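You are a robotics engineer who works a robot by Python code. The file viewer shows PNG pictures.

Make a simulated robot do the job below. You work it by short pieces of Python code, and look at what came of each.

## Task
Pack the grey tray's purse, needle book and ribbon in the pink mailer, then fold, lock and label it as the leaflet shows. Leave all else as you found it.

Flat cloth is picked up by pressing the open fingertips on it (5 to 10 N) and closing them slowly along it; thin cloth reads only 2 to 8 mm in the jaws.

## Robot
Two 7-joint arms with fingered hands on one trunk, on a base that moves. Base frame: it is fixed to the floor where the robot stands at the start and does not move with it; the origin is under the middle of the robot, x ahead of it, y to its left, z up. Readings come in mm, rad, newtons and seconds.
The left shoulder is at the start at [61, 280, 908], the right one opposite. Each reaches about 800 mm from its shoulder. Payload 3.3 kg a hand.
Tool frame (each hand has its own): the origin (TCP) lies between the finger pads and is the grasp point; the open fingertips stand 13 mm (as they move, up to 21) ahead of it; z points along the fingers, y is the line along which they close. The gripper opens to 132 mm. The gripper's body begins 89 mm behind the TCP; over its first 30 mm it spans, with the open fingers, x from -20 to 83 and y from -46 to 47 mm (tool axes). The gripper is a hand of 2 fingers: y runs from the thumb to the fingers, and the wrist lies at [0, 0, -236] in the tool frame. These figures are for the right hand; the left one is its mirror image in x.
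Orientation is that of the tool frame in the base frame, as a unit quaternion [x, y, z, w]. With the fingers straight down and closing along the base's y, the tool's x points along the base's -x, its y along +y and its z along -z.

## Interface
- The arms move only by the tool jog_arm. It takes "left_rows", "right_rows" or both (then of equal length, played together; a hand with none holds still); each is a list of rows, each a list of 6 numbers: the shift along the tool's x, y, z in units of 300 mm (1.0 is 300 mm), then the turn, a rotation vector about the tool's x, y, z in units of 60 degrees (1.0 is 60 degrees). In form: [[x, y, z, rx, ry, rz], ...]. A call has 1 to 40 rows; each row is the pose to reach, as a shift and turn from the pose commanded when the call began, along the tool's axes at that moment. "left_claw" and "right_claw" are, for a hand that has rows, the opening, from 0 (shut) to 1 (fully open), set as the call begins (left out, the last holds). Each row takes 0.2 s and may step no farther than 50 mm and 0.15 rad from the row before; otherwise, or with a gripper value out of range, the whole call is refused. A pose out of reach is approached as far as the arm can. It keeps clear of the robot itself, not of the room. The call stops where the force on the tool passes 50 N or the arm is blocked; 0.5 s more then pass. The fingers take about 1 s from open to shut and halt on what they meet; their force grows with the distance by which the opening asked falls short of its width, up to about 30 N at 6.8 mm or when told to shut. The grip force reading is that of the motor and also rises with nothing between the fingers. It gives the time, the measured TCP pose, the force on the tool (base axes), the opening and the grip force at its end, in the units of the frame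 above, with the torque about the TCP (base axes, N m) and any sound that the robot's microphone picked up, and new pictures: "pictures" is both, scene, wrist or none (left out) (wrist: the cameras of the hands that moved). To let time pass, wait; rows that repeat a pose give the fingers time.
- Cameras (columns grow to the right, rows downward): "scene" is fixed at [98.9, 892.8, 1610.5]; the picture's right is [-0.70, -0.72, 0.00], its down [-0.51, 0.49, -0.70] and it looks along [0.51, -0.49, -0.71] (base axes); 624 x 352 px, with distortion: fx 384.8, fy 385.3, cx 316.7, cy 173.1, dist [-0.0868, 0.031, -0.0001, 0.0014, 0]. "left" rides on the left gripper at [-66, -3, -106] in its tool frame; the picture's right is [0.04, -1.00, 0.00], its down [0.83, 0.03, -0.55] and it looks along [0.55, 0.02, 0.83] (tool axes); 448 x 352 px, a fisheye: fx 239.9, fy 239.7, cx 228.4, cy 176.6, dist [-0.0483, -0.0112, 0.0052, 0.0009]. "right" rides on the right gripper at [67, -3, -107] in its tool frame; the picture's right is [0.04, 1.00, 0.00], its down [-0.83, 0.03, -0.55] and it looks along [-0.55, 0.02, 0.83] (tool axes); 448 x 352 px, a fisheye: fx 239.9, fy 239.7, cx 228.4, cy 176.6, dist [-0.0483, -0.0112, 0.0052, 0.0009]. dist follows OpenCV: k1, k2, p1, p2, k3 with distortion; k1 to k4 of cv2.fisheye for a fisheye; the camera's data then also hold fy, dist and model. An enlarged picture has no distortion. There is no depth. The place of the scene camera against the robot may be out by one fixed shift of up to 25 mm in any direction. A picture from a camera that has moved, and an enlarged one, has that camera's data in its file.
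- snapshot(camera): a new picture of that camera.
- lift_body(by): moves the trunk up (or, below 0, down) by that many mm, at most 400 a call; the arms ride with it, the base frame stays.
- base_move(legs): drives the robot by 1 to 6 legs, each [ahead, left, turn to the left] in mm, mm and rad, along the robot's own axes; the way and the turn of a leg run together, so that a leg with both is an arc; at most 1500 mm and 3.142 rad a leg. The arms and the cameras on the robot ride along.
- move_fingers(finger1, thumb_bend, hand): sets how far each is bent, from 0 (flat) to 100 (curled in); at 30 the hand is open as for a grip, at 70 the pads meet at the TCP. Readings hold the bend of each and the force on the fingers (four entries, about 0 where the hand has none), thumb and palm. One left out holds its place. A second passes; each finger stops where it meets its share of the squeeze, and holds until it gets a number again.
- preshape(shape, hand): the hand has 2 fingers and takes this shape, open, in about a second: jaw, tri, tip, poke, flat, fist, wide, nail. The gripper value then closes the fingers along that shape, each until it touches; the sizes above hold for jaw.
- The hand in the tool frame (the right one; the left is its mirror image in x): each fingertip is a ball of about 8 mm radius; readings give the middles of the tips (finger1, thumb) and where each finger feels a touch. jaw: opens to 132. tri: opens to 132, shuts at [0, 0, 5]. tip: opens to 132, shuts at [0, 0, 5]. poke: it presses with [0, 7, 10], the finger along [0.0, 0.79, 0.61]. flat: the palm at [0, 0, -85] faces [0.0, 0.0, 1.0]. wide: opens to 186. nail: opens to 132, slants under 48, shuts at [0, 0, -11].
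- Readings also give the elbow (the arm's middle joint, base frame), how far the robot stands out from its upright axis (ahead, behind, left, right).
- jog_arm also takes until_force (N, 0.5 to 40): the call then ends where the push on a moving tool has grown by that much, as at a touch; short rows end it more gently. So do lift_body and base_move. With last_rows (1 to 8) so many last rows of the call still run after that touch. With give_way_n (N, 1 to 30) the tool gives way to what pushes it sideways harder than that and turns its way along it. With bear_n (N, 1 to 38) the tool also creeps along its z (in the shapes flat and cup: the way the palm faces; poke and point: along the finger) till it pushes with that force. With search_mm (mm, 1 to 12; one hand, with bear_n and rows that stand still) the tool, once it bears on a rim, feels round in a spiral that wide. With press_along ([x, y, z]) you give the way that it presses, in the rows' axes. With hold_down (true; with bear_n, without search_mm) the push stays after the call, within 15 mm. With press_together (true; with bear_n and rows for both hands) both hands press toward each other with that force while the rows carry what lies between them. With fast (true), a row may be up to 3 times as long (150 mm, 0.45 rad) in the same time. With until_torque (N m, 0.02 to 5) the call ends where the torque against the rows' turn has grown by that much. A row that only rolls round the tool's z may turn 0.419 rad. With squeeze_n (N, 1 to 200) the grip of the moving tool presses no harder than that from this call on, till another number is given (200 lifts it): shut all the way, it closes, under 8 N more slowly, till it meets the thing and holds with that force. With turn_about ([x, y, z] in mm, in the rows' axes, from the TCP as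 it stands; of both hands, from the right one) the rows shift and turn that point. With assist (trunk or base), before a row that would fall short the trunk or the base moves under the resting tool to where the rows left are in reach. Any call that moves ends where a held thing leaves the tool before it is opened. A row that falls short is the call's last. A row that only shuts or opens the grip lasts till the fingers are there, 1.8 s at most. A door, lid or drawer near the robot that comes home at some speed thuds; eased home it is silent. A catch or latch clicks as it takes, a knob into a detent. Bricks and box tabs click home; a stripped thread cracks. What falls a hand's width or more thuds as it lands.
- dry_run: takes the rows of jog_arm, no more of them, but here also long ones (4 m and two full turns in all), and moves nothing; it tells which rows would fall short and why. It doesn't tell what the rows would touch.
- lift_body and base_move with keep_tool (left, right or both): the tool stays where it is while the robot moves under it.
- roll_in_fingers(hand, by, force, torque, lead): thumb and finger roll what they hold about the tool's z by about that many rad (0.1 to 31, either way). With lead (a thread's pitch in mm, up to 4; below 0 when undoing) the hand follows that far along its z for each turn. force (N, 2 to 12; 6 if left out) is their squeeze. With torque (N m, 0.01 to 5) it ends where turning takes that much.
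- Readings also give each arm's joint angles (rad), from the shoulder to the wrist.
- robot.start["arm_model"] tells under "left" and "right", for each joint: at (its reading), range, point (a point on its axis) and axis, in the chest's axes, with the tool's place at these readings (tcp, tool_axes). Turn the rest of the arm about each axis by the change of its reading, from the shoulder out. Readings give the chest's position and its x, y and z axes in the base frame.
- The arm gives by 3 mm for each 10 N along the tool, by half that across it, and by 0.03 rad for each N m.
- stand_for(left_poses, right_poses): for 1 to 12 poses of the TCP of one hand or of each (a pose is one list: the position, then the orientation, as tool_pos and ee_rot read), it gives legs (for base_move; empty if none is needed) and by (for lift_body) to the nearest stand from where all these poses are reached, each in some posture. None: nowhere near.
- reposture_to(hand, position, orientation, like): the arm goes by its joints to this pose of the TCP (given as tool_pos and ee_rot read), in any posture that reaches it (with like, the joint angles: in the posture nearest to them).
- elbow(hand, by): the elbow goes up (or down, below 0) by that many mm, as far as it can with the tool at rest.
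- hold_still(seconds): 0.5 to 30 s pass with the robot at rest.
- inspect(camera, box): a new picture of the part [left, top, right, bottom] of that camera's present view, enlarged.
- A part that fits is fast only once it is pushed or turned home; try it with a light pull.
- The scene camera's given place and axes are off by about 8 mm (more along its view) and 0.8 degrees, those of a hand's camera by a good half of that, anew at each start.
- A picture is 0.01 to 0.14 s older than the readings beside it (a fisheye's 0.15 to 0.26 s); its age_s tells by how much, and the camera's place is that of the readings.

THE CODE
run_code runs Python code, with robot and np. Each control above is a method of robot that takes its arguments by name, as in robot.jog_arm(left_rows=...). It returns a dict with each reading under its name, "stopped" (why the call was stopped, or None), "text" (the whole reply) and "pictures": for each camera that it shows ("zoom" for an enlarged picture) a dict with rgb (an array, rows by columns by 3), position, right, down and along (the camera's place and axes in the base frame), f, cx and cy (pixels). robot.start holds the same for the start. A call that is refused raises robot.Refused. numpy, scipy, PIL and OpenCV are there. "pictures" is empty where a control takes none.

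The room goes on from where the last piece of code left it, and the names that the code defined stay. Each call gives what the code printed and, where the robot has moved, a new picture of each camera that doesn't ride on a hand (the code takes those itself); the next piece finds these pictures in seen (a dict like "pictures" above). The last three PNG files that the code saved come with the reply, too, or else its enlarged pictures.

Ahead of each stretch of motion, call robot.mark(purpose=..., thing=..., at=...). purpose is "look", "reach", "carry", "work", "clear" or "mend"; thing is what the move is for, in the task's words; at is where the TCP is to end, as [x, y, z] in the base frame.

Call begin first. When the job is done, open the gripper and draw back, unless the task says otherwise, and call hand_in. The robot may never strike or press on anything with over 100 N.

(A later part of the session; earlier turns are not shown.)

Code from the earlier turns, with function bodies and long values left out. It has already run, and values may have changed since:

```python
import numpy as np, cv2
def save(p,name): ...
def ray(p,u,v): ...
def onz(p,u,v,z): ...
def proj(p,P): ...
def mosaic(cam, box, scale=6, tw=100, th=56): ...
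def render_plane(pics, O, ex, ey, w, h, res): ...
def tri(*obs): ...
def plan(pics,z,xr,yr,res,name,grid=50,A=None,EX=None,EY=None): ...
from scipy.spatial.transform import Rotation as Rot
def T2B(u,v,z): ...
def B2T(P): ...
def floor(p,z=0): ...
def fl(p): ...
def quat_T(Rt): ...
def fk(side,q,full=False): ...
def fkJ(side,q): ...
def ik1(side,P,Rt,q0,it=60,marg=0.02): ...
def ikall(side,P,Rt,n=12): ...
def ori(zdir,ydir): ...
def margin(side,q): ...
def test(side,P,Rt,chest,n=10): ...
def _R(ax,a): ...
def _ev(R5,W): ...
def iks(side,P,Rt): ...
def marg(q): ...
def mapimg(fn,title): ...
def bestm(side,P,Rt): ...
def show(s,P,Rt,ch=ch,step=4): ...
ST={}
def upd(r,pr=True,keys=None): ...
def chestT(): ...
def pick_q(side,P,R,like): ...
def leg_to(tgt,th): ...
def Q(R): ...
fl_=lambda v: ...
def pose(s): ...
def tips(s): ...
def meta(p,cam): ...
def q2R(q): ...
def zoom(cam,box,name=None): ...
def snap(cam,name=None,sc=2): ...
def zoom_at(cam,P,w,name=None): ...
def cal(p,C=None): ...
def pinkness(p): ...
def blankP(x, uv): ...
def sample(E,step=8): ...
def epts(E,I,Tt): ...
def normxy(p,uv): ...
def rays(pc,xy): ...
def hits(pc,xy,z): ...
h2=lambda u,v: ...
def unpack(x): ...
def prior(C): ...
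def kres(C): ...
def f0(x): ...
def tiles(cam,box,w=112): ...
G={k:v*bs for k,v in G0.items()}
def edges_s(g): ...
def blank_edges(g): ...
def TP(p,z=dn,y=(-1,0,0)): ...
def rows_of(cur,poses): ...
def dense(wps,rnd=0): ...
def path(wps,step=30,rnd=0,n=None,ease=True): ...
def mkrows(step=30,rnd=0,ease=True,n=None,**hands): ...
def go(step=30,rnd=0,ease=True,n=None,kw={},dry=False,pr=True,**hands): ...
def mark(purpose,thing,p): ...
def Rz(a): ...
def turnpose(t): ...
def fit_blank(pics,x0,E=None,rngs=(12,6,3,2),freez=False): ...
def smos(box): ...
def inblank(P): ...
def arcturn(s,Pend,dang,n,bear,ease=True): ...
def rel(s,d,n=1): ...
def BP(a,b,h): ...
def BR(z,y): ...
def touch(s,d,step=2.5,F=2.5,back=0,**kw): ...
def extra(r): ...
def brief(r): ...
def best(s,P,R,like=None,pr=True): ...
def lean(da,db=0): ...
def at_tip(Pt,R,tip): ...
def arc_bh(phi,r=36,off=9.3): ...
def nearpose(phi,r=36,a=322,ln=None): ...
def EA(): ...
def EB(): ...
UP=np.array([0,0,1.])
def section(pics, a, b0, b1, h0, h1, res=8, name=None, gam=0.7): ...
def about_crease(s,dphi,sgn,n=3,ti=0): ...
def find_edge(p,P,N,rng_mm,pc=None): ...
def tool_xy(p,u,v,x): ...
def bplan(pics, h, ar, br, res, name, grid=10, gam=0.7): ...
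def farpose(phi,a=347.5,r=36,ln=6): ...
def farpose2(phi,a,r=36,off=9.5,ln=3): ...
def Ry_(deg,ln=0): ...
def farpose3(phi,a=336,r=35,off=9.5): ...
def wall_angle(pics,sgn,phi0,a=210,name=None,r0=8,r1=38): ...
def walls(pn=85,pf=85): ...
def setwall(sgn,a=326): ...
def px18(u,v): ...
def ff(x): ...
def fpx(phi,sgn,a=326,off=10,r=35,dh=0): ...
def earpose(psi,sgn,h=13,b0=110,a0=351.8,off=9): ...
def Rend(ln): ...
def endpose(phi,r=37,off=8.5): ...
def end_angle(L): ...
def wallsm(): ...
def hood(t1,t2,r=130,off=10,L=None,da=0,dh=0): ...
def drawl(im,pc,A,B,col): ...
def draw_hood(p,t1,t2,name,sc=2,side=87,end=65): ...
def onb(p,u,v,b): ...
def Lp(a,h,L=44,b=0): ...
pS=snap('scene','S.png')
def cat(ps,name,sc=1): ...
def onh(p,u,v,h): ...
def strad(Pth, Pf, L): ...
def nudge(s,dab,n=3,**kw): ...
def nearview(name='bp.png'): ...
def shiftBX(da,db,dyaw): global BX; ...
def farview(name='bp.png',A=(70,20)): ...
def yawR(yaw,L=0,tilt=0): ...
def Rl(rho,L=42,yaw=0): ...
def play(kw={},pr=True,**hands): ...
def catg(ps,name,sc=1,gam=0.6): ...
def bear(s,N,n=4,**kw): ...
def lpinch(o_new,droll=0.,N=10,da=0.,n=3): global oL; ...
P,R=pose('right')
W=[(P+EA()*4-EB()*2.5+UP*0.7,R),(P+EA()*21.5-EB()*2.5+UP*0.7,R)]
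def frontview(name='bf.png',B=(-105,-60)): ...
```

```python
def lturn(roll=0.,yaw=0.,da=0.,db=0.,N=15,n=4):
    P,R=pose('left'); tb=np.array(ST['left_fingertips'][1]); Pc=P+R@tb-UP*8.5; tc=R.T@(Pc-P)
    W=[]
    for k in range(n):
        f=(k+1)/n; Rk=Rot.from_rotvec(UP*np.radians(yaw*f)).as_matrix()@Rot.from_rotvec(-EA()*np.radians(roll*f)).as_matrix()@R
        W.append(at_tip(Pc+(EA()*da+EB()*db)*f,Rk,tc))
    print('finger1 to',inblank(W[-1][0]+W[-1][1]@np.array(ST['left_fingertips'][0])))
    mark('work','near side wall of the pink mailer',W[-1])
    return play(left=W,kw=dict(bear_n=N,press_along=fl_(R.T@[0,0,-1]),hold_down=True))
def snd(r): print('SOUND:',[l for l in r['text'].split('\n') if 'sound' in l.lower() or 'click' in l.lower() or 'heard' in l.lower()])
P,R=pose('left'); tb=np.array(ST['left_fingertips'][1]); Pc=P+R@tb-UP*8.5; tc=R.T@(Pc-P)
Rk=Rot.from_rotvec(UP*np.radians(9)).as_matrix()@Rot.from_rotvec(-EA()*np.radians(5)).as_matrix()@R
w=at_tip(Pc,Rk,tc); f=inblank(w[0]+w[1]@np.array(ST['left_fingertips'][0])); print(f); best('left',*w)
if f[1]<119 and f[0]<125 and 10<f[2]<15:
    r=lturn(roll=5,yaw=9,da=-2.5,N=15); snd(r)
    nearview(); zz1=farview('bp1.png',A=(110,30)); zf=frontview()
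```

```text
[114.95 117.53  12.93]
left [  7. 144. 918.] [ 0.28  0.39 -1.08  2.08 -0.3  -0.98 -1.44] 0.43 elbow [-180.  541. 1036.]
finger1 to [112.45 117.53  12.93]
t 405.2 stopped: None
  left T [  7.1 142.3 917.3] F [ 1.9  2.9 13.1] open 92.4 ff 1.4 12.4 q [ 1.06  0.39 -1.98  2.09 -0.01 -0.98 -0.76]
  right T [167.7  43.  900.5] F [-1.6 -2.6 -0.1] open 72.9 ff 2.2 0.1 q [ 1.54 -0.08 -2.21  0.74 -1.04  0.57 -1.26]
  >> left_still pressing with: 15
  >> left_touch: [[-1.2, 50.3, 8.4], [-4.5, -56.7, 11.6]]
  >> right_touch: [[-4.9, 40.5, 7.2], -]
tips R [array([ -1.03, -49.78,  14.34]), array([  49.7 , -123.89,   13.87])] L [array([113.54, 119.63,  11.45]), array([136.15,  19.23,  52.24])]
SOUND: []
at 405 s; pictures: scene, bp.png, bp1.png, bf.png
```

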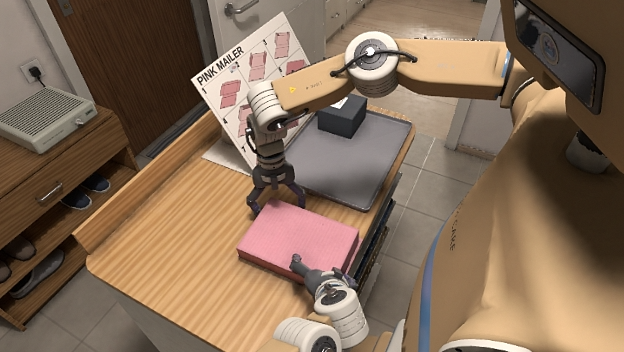

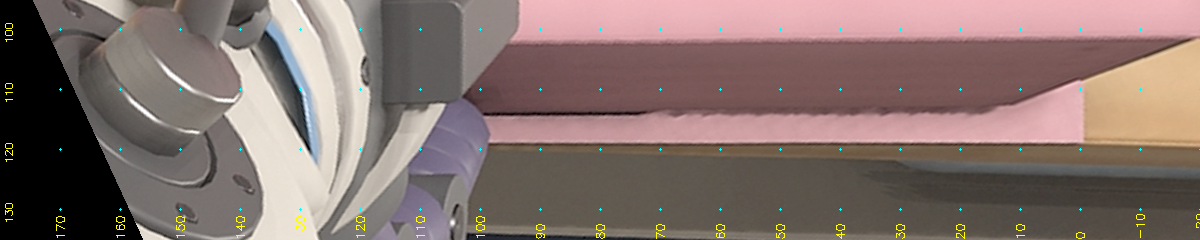

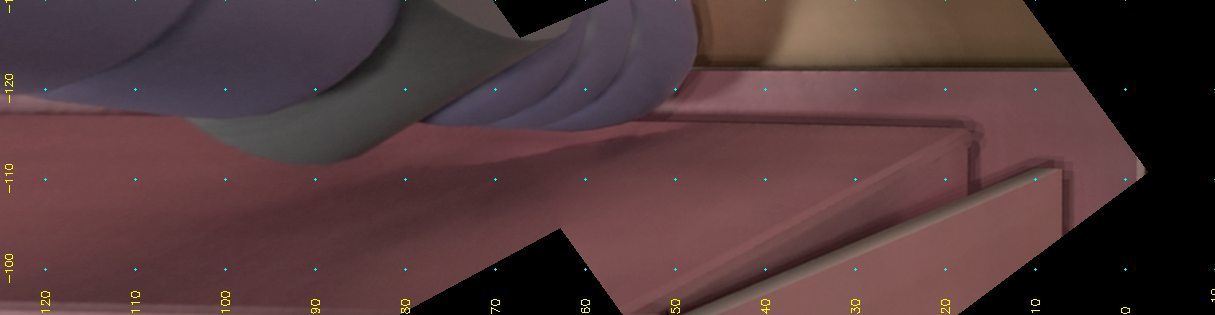

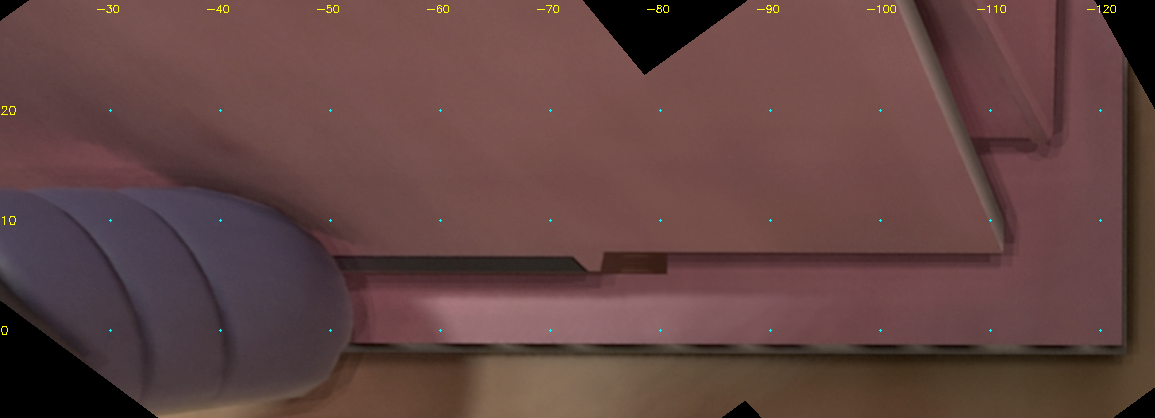

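```python
shiftBX(-0.4,0,0)
mark('work','front wall and far side wall of the pink mailer',pose('right')[0]+EA()*2+EB()*4.5)
r=nudge('right',(2.2,4.6,0.8),n=4,until_force=8); snd(r)
nearview(); zz1=farview('bp1.png',A=(110,25)); zf=frontview()
```

```text
BX [ 81.83  16.26 881.61] 91.57
t 406.5 stopped: None
  left T [  7.  142.  916.9] F [ 0.9  2.5 13. ] open 92.8 ff 2.0 14.2 q [ 1.06  0.39 -1.98  2.09 -0.   -0.98 -0.78]
  right T [164.2  43.9 900.4] F [ 3.2 -3.2 -0.9] open 72.4 ff 1.8 1.9 q [ 1.55 -0.05 -2.18  0.8  -1.05  0.52 -1.24]
  >> left_still pressing with: 15
  >> left_touch: [[-1.0, 49.8, 7.7], [-4.6, -57.5, 11.2]]
  >> right_touch: [[-4.8, 39.0, 6.3], [-3.4, -41.5, 5.3]]
tips [array([  1.93, -47.58,  13.65]), array([  52.2 , -121.64,   14.24])] [array([113.66, 119.23,  11.17]), array([136.94,  19.38,  54.25])]
SOUND: []
at 406 s; pictures: scene, bp.png, bp1.png, bf.png
```

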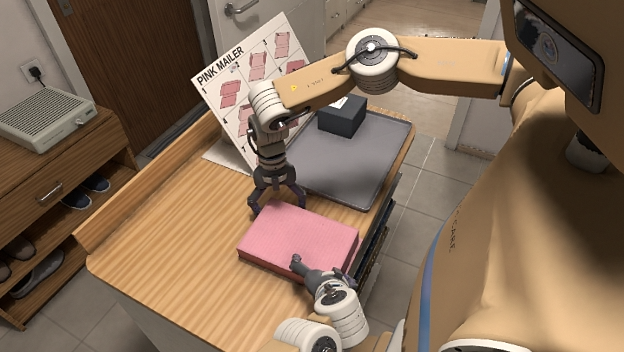

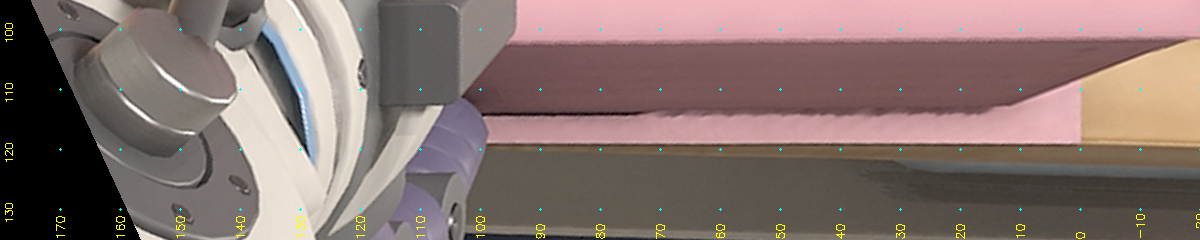

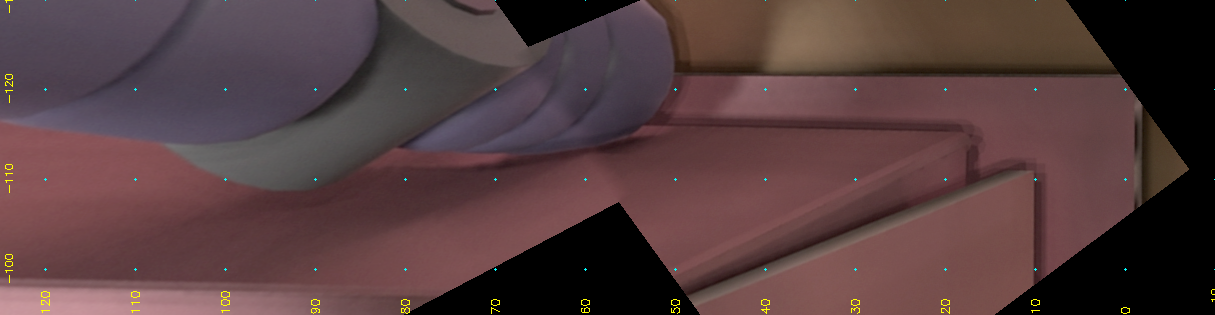

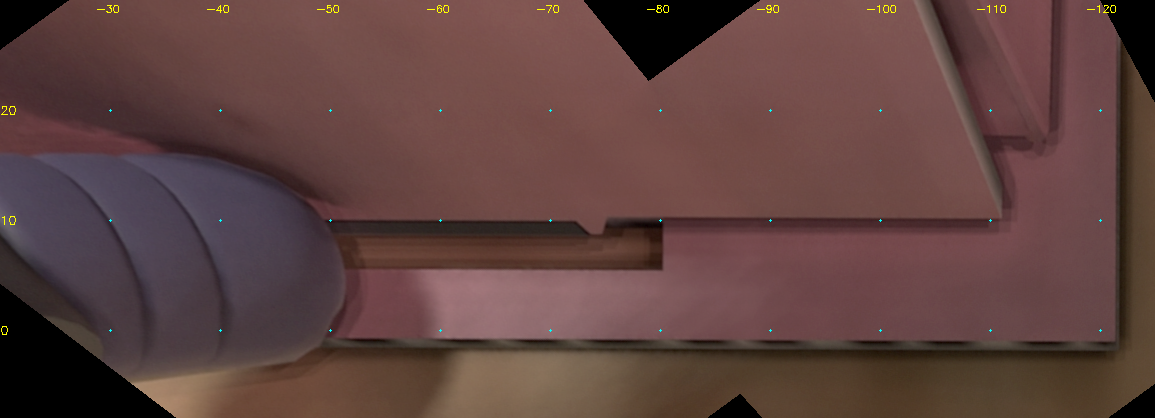

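```python
mark('work','far side wall of the pink mailer',pose('right')[0]+EB()*3)
r=nudge('right',(-0.2,3.2,0.6),n=3,until_force=8); snd(r)
nearview(); zz1=farview('bp1.png',A=(110,25)); zf=frontview()
```

```text
t 407.6 stopped: None
  left T [  6.3 142.4 918.2] F [-0.6  2.6 15.3] open 93.0 ff 2.9 15.2 q [ 1.06  0.39 -1.98  2.09  0.   -0.98 -0.78]
  right T [161.5  44.  901.7] F [ 6.4 -2.6 -0.6] open 75.4 ff 1.6 4.8 q [ 1.55 -0.04 -2.16  0.84 -1.05  0.49 -1.23]
  >> left_still pressing with: 15
  >> left_touch: [[-1.5, 50.0, 7.5], [-4.2, -58.1, 10.8]]
  >> right_touch: [[-5.2, 41.0, 7.1], [-3.0, -42.0, 5.8]]
tips [array([  1.54, -42.38,  15.37]), array([  52.66, -119.34,   14.26])] [array([113.5 , 121.12,  11.84]), array([136.27,  20.86,  53.43])]
SOUND: []
at 408 s; pictures: scene, bp.png, bp1.png, bf.png
```

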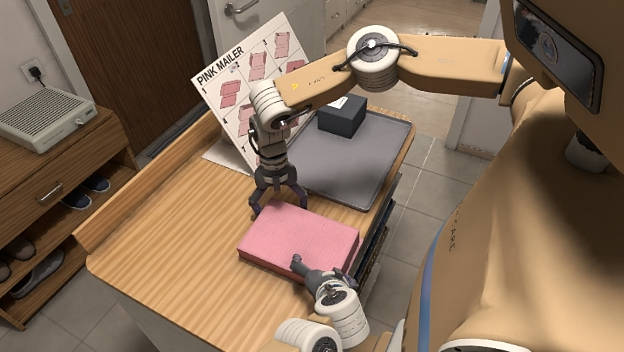

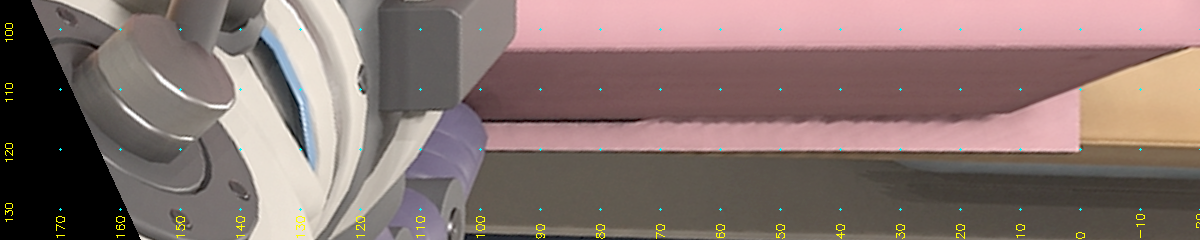

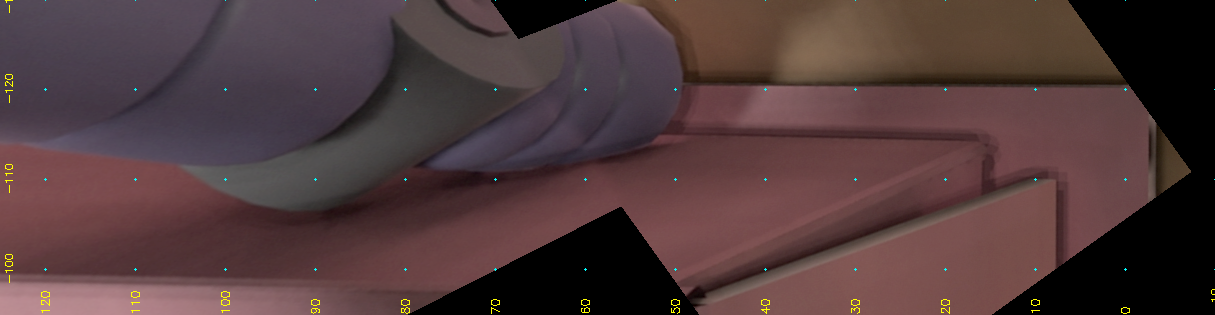

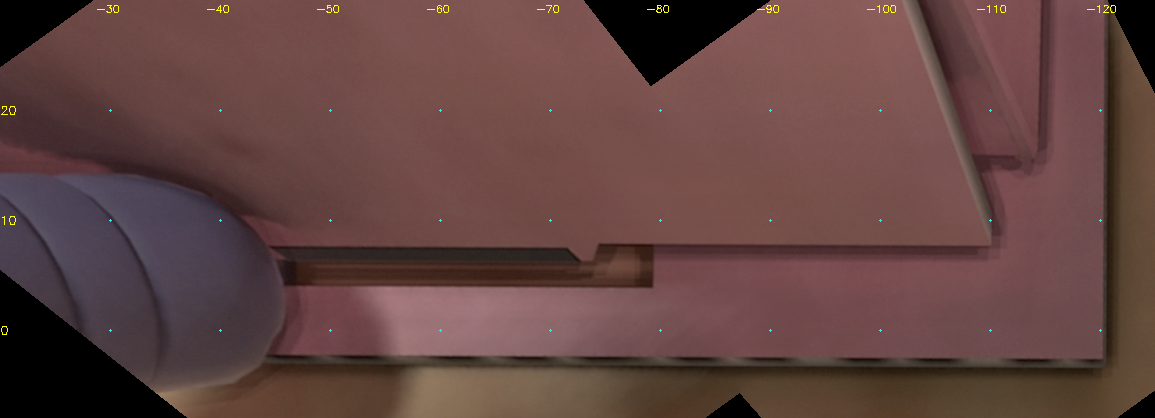

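```python
shiftBX(0,1.3,0)
mark('work','lid of the pink mailer',pose('left')[0])
r=bear('left',7,n=5); snd(r)
nearview(); zz1=farview('bp1.png',A=(110,25)); zf=frontview()
```

```text
BX [ 80.53  16.23 881.61] 91.57
t 409.1 stopped: None
  left T [  6.3 142.2 918.8] F [-2.6  3.1  8.9] open 94.3 ff 4.7 9.7 q [ 1.07  0.39 -1.97  2.1  -0.04 -0.98 -0.74]
  right T [160.6  43.9 901.8] F [ 3.5 -3.   1.1] open 72.0 ff 1.7 2.3 q [ 1.55 -0.04 -2.16  0.84 -1.06  0.5  -1.23]
  >> left_mean force: [-2.64, 2.9, 9.72]
  >> left_still pressing with: 7
  >> left_touch: [[-1.1, 50.1, 7.8], [-4.7, -56.2, 11.8]]
  >> right_mean force: [5.46, -1.17, 0.0]
  >> right_touch: [[-5.1, 39.5, 6.2], [-4.1, -40.4, 6.6]]
tips R [array([  1.12, -44.56,  15.61]), array([  51.25, -117.74,   14.66])] L [array([113.33, 119.78,  12.56]), array([135.95,  20.67,  52.99])]
SOUND: []
at 409 s; pictures: scene, bp.png, bp1.png, bf.png
```

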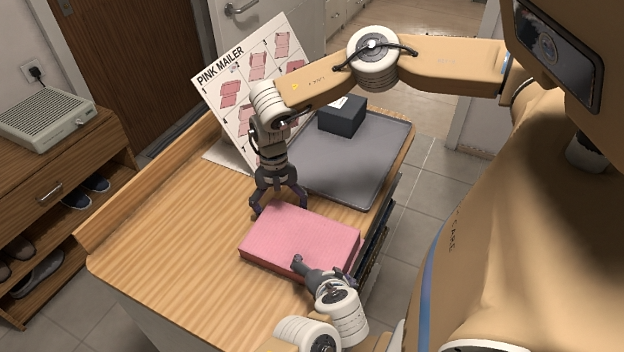

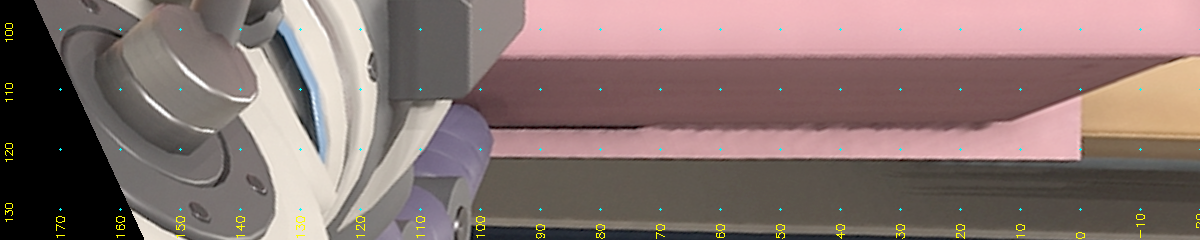

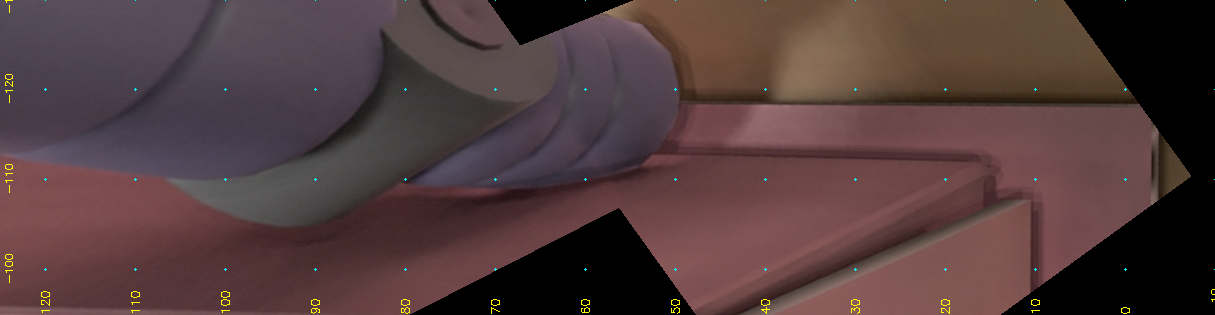

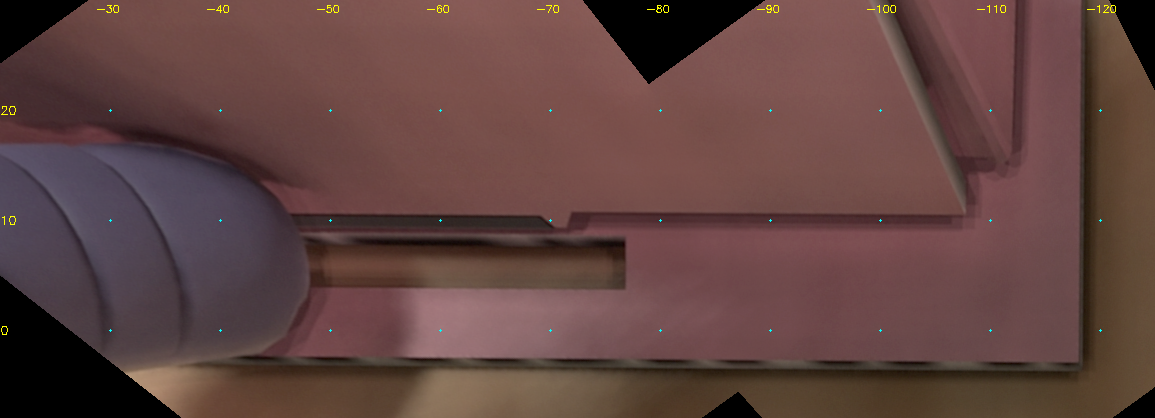

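```python
shiftBX(-0.2,1.5,-0.15)
pL=snap('left','L.png'); uv=proj(cal(pL),np.array([BP(159,113,5),BP(162,112,25),BP(159,-113,10)])); print(uv,inblank(cal(pL)['position']))
z1=zoom('left',[uv[0][0]-20,uv[0][1]-20,uv[0][0]+20,uv[0][1]+20]); z2=zoom('left',[uv[1][0]-45,uv[1][1]-45,uv[1][0]+45,uv[1][1]+45])
catg([z1,z2],'z1.png',1.4)
uv=proj(cal(pS),np.array([BP(160,-112,25)])); print(uv)
z3=zoom('scene',[uv[0][0]-25,uv[0][1]-14,uv[0][0]+25,uv[0][1]+14]); catg([z3],'z3.png',1.6)
```

```text
BX [ 79.03  15.99 881.61] 91.42
[[131.21 113.22]
 [142.5  146.28]
 [397.81  71.4 ]] [253.37 109.49  69.44]
[[239.29 251.21]]
at 409 s; pictures: L.png, z1.png, z3.png
```

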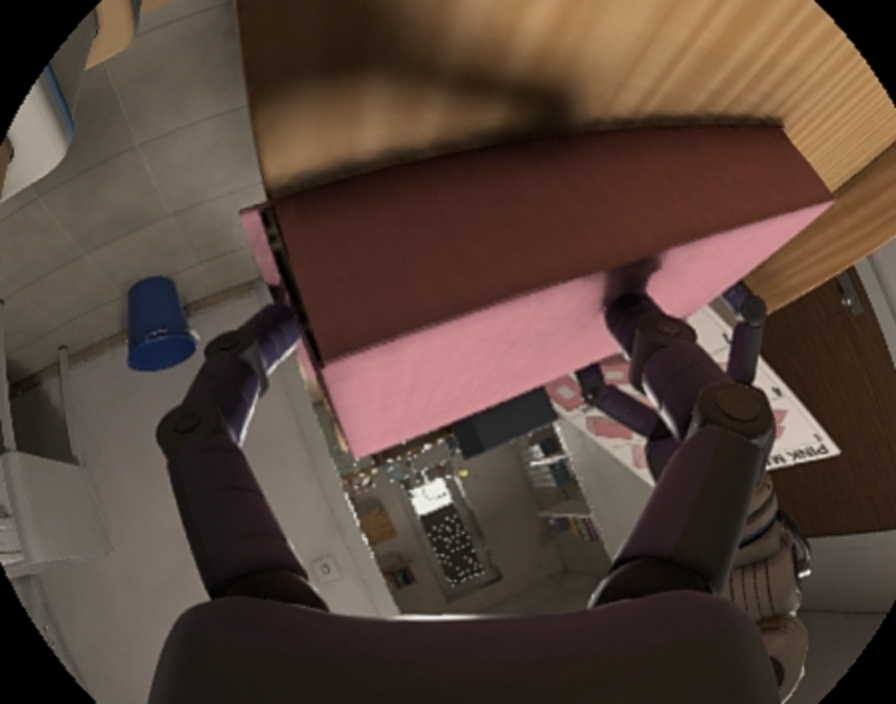

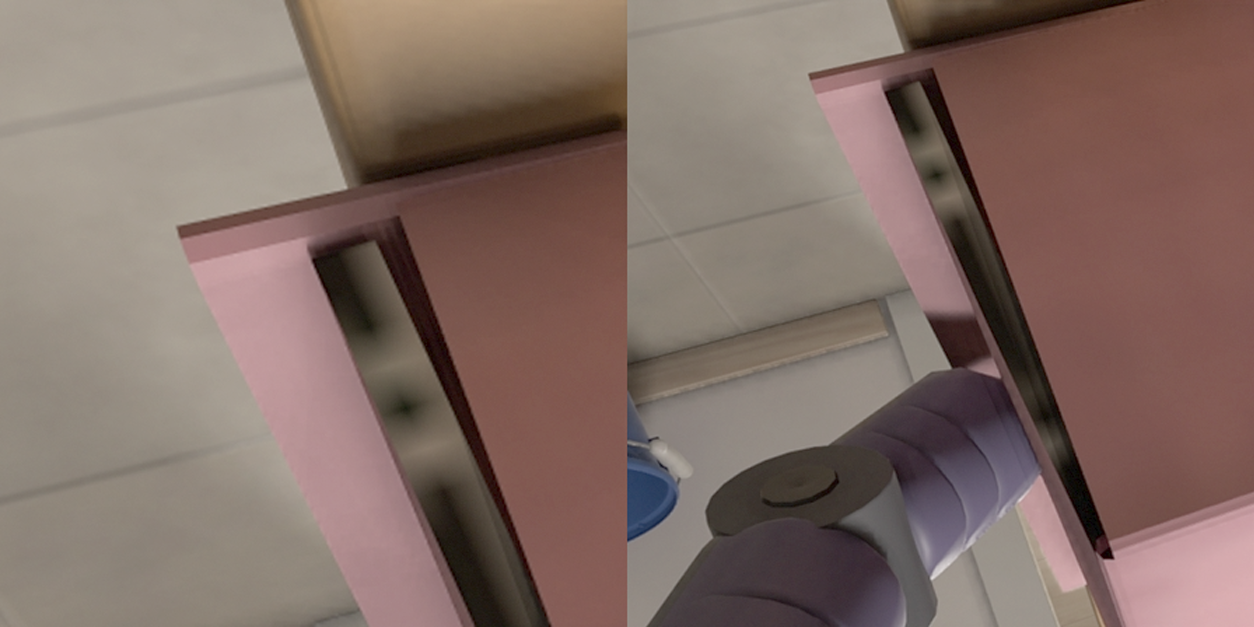

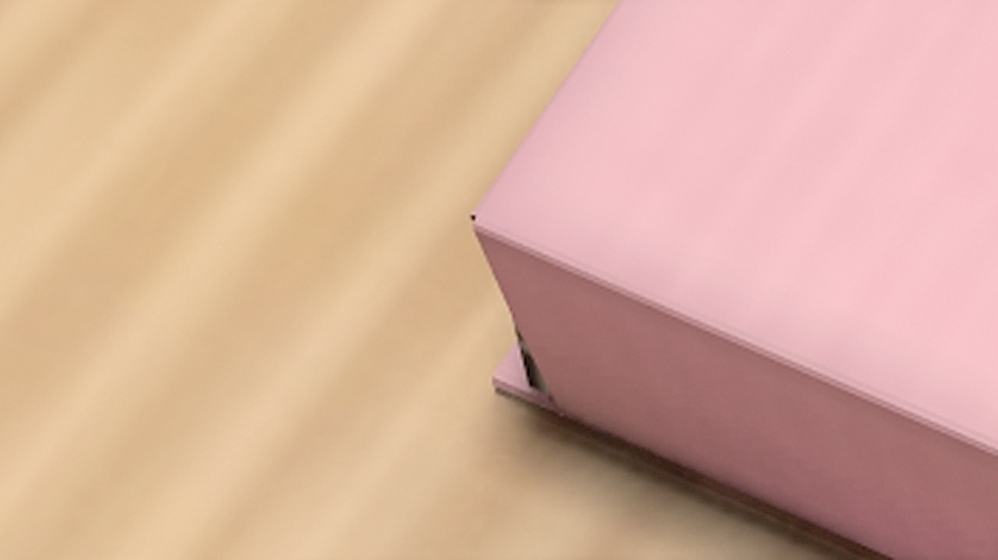

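```python
mark('work','front wall and far side wall of the pink mailer',pose('right')[0]-EA()*3+UP*2.5)
r=nudge('right',(-3.0,0.6,2.5),n=3); snd(r)
nearview(); zz1=farview('bp1.png',A=(110,25)); zf=frontview()
```

```text
t 410.2 stopped: None
  left T [  3.9 142.5 919. ] F [-3.9  1.8  7. ] open 92.2 ff 5.4 9.1 q [ 1.07  0.39 -1.97  2.1  -0.05 -0.98 -0.74]
  right T [159.2  42.7 903.5] F [ 3.2 -1.5  0.3] open 73.7 ff 1.6 2.2 q [ 1.56 -0.02 -2.15  0.86 -1.06  0.49 -1.23]
  >> left_still pressing with: 7
  >> left_touch: [[-0.9, 51.1, 7.9], [-5.0, -56.7, 11.4]]
  >> right_touch: [[-5.2, 39.9, 7.0], [-4.1, -41.9, 6.0]]
tips [array([ -0.  , -43.49,  17.09]), array([  52.08, -120.3 ,   15.98])] [array([113.95, 119.65,  13.48]), array([136.25,  19.67,  53.83])]
SOUND: []
at 410 s; pictures: scene, bp.png, bp1.png, bf.png
```

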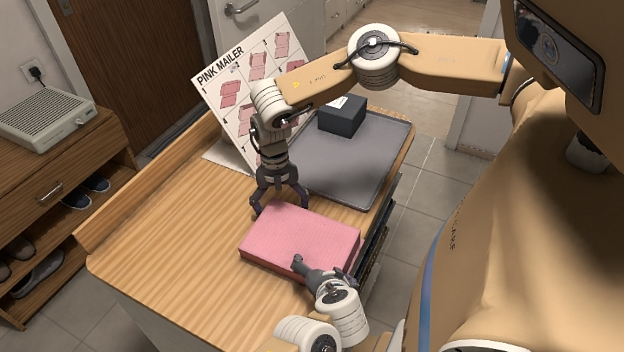

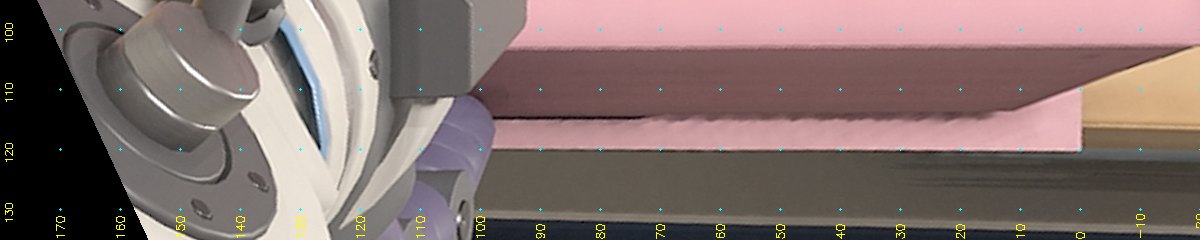

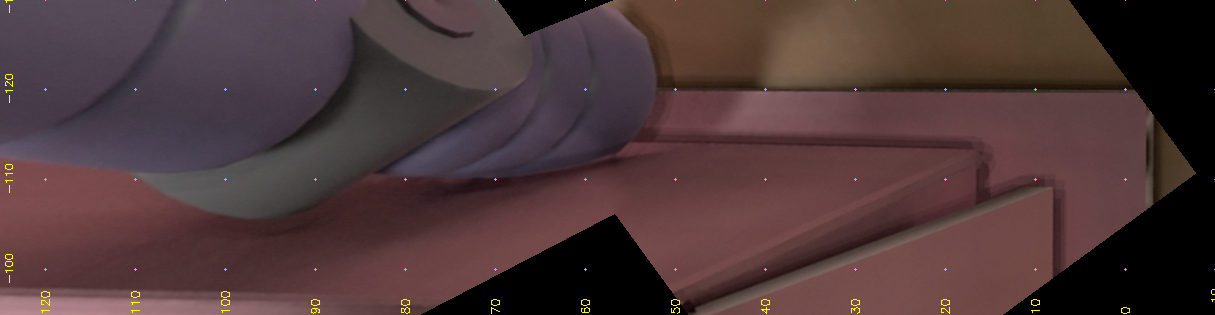

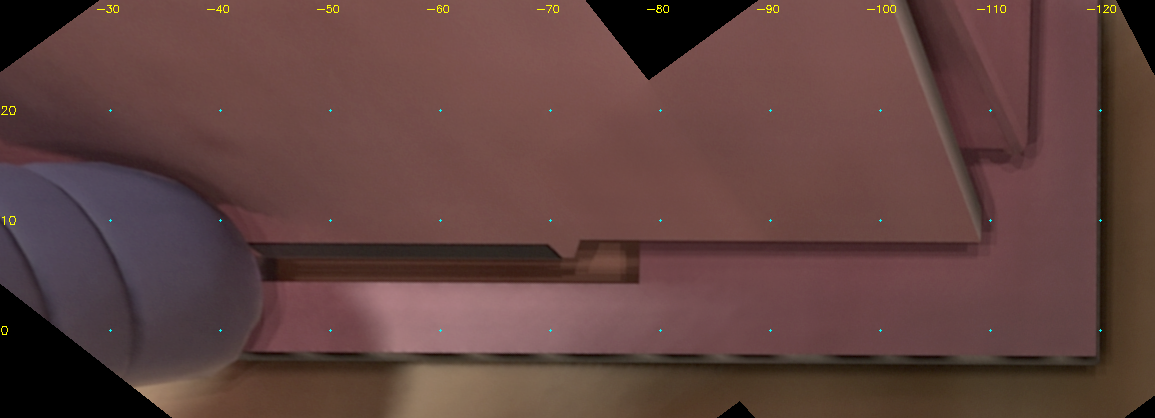

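```python
shiftBX(-0.2,1.2,-0.15)
mark('work','lid of the pink mailer',pose('right')[0]+UP*6.5)
r=nudge('right',(0.0,1.2,6.5),n=4); snd(r)
nearview(); zz1=farview('bp1.png',A=(110,25)); zf=frontview()
```

```text
BX [ 77.84  15.76 881.61] 91.27
t 411.8 stopped: None
  left T [  3.3 143.4 920. ] F [-4.7  2.5  5.7] open 91.7 ff 5.8 7.5 q [ 1.07  0.39 -1.96  2.1  -0.07 -0.97 -0.72]
  right T [158.1  42.5 911.3] F [ 3.  -1.2 -0.9] open 74.3 ff 1.5 3.1 q [ 1.58 -0.   -2.13  0.9  -1.07  0.47 -1.22]
  >> left_still pressing with: 7
  >> left_touch: [[-0.9, 49.8, 8.0], [-5.2, -56.6, 11.2]]
  >> right_touch: [[-5.0, 40.2, 7.8], [-4.7, -43.1, 6.5]]
tips [array([  0.19, -43.49,  24.92]), array([  52.32, -120.25,   23.74])] [array([115.66, 118.61,  15.14]), array([138.06,  20.1 ,  54.72])]
SOUND: []
at 412 s; pictures: scene, bp.png, bp1.png, bf.png
```

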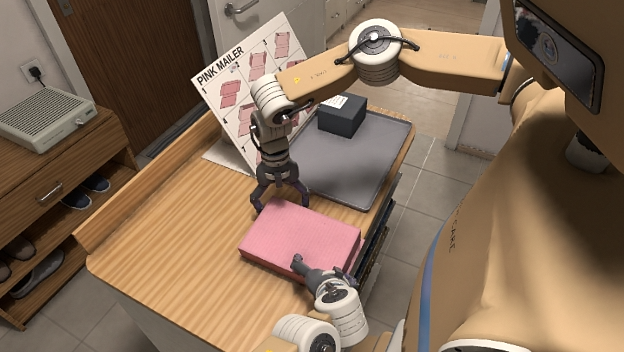

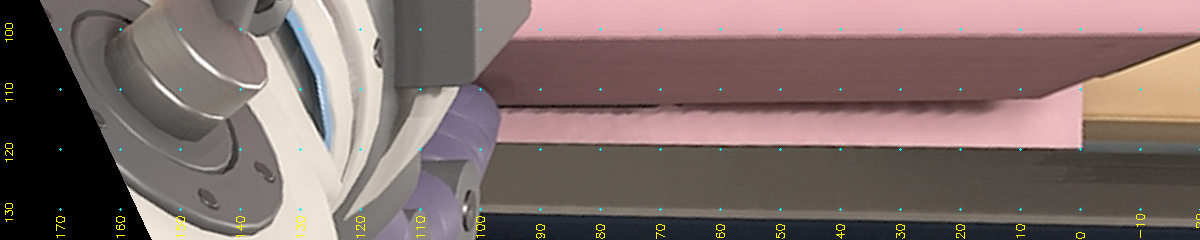

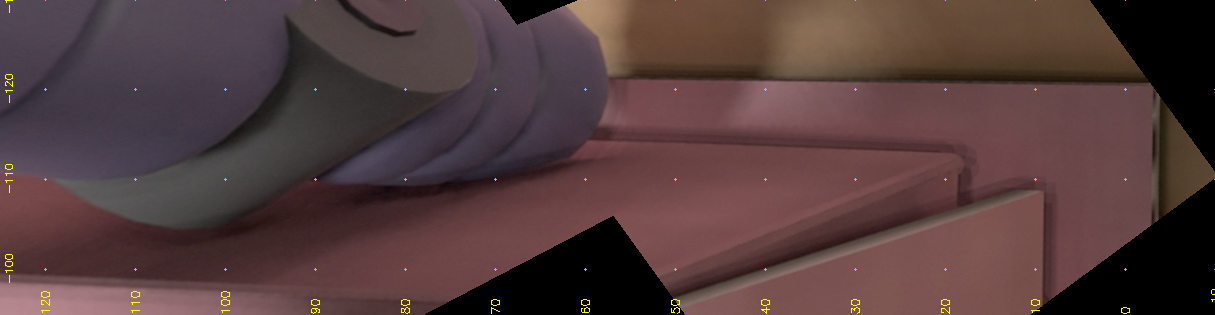

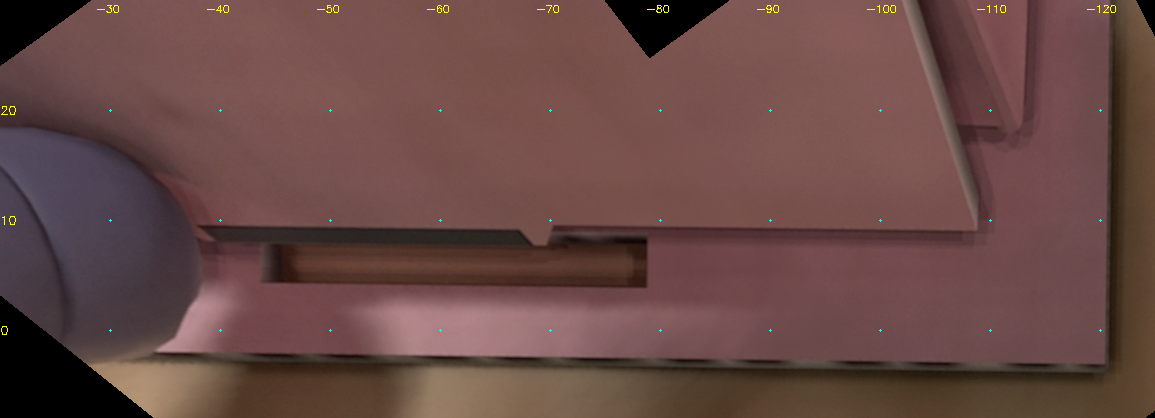

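```python
def backview(name='z1.png'):
    pL=snap('left'); uv=proj(cal(pL),np.array([BP(159,113,5),BP(162,112,25),BP(159,-113,10)]))
    z1=zoom('left',[uv[0][0]-20,uv[0][1]-20,uv[0][0]+20,uv[0][1]+20]); z2=zoom('left',[uv[1][0]-45,uv[1][1]-45,uv[1][0]+45,uv[1][1]+45])
    catg([z1,z2],name,1.4); return z1,z2
zb=backview()
p=snap('right'); uv=proj(cal(p),np.array([BP(12,-110,30),BP(12,-110,52)]))
z2=zoom('right',[uv[0][0]-45,uv[0][1]-45,uv[0][0]+45,uv[0][1]+45]); z4=zoom('right',[uv[1][0]-20,uv[1][1]-20,uv[1][0]+20,uv[1][1]+20]); catg([z2,z4],'z2.png',1.4)
uv=proj(cal(pS),np.array([BP(160,-112,25)]))
z3=zoom('scene',[uv[0][0]-25,uv[0][1]-14,uv[0][0]+25,uv[0][1]+14]); catg([z3],'z3.png',1.6)
```

```text
at 412 s; pictures: z1.png, z2.png, z3.png
```

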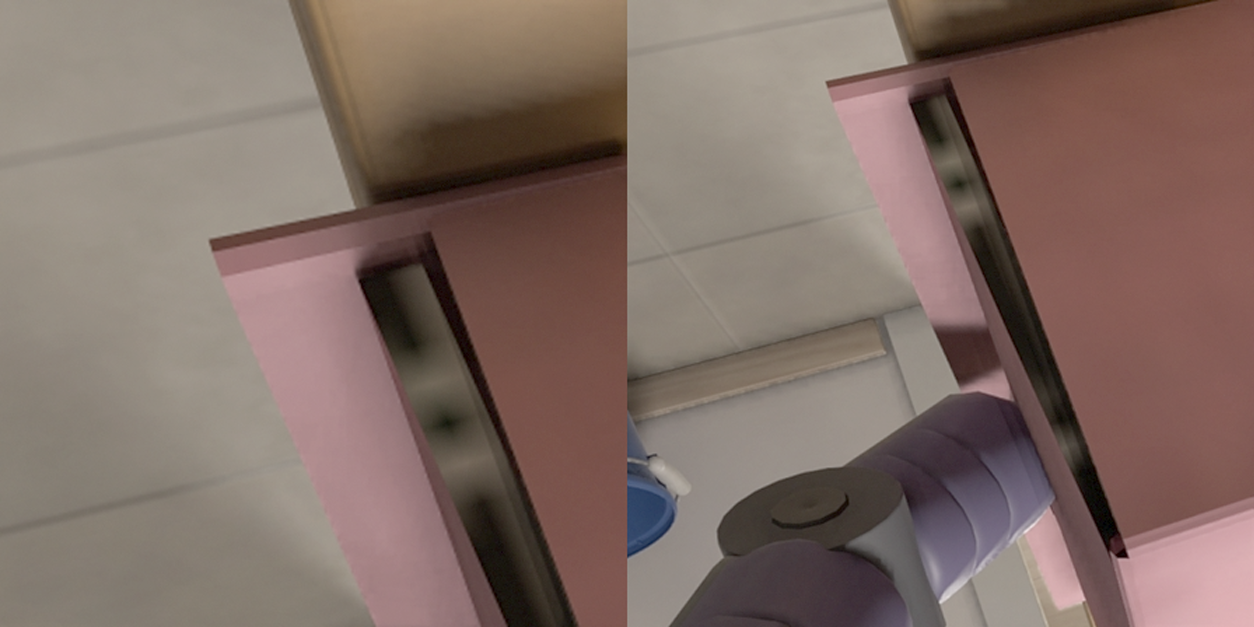

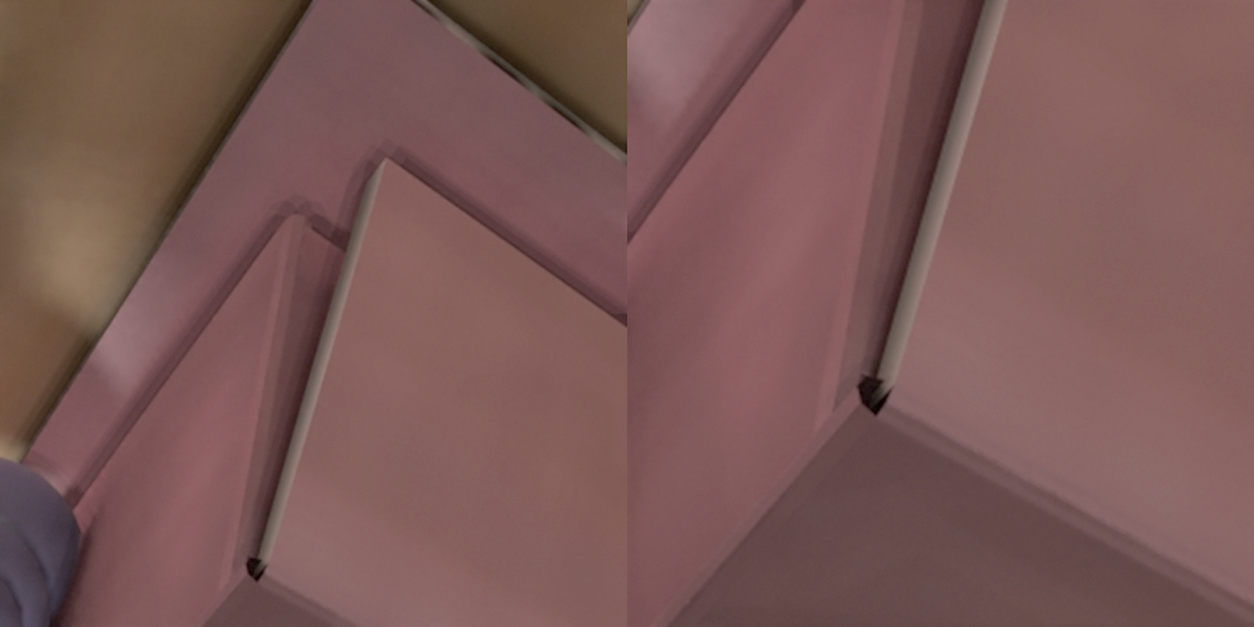

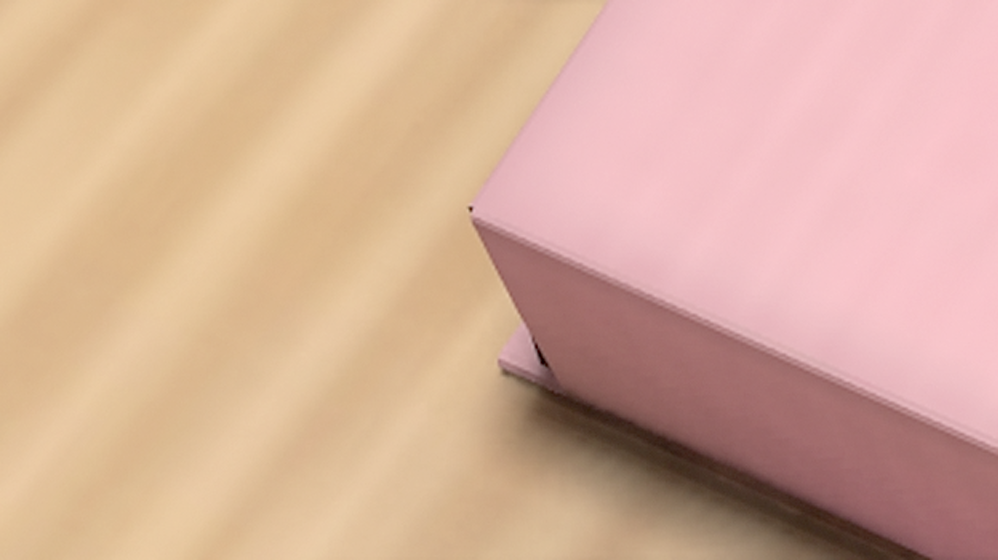

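```python
for nm,(u,v),h in (('lid corner top',(474,210),45.5),('lid corner low',(472,218),43.5),('base corner top',(499,358),0),('base corner low',(498,366),-1.3),('wall foot',(566,392),-1.3)):
    print(nm,onh(z3,u/1.6,v/1.6,h), onb(z3,u/1.6,v/1.6,-110.4 if 'base' not in nm else -119.3))
print(G if 'G' in globals() else None)
```

```text
lid corner top [ 164.11 -110.98   45.5 ] [ 164.67 -110.4    46.63]
lid corner low [ 164.09 -111.62   43.5 ] [ 165.26 -110.4    45.9 ]
base corner top [ 157.3  -120.51    0.  ] [ 158.46 -119.3     2.47]
base corner low [ 157.63 -120.67   -1.3 ] [ 158.93 -119.3     1.49]
wall foot [ 157.24 -111.76   -1.3 ] [ 158.58 -110.4     1.56]
{'hb': np.float64(119.27599848703557), 'lb': np.float64(160.35703534058374), 'hw': np.float64(110.27584948561787), 'us0': np.float64(207.5327791092005), 'hs': np.float64(153.55073404648473), 'ue': np.float64(398.91899001445177), 'uear': np.float64(384.2672690041414), 's0': np.float64(6.073299551815919), 's1': np.float64(10.796976981006077), 'fs0': np.float64(42.416695282523875), 'fs1': np.float64(77.12126415004342), 'ss0': np.float64(66.03508242847468), 'ss1': np.float64(99.77563549411867), 'sb0': np.float64(107.2949587487479), 'sb1': np.float64(112.01863617793806)}
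at 412 s; pictures: none, as the robot has not moved
```

```python
mark('mend','hood of the pink mailer',pose('right')[0]-UP*7)
r=nudge('right',(-1.5,-3.2,-7.0),n=3)
def lmove(steps,N):
    # steps: list of (roll,yaw,da,db) absolute from the present pose
    P,R=pose('left'); tb=np.array(ST['left_fingertips'][1]); Pc=P+R@tb-UP*8.5; tc=R.T@(Pc-P); W=[]
    for ro,ya,da,db in steps:
        Rk=Rot.from_rotvec(UP*np.radians(ya)).as_matrix()@Rot.from_rotvec(-EA()*np.radians(ro)).as_matrix()@R
        W.append(at_tip(Pc+EA()*da+EB()*db,Rk,tc))
    mark('mend','hood of the pink mailer',W[-1])
    return play(left=W,kw=dict(bear_n=N,press_along=fl_(R.T@[0,0,-1]),hold_down=True))
r=lmove([(-1,-5,0,0),(-2,-10,0,0),(-2,-10,-1,0),(-2,-10,-2,0),(-2,-10,-3.5,0),(-2,-10,-5,0),(-2,-10,-6.5,0),(-2,-10,-8,0)],24); snd(r)
def lean_back():
    uv=proj(cal(pS),np.array([BP(160,-112,25)])); z3=zoom('scene',[uv[0][0]-25,uv[0][1]-14,uv[0][0]+25,uv[0][1]+14]); catg([z3],'z3.png',1.6); return z3
nearview(); zf=frontview(); z3=lean_back()
```

```text
t 413.1 stopped: None
  left T [  4.5 141.7 918.3] F [-4.3  0.9  7.6] open 92.2 ff 4.3 8.5 q [ 1.07  0.39 -1.96  2.1  -0.06 -0.97 -0.73]
  right T [159.4  41.6 904.2] F [ 2.3 -1.8  0.7] open 72.4 ff 1.9 2.2 q [ 1.56 -0.02 -2.16  0.84 -1.06  0.5  -1.24]
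  >> left_still pressing with: 7
  >> left_touch: [[-0.8, 49.4, 8.3], [-4.8, -56.1, 12.7]]
  >> right_touch: [[-4.7, 40.2, 7.1], [-4.7, -39.9, 6.1]]
tips [array([ -0.02, -46.94,  18.29]), array([  50.76, -119.41,   16.97])] [array([114.39, 117.4 ,  13.08]), array([135.63,  18.51,  53.16])]
t 415.2 stopped: None
  left T [  4.1 144.9 917. ] F [-6.6  7.4 23.2] open 92.8 ff 0.2 23.7 q [ 1.12  0.44 -1.96  2.06 -0.14 -0.74 -0.76]
  right T [159.   41.5 904.4] F [ 2.3 -3.8 -0.7] open 73.4 ff 2.4 2.1 q [ 1.56 -0.03 -2.17  0.83 -1.06  0.51 -1.24]
  >> left_still pressing with: 24
  >> left_touch: [-, [-5.4, -61.6, 11.0]]
  >> right_touch: [[-4.8, 40.1, 7.0], [-5.4, -41.2, 5.4]]
tips R [array([ -0.37, -43.97,  18.09]), array([  51.05, -119.64,   16.66])] L [array([124.85, 119.38,  12.12]), array([131.67,  15.68,  53.35])]
SOUND: []
at 415 s; pictures: scene, bp.png, bf.png, z3.png
```

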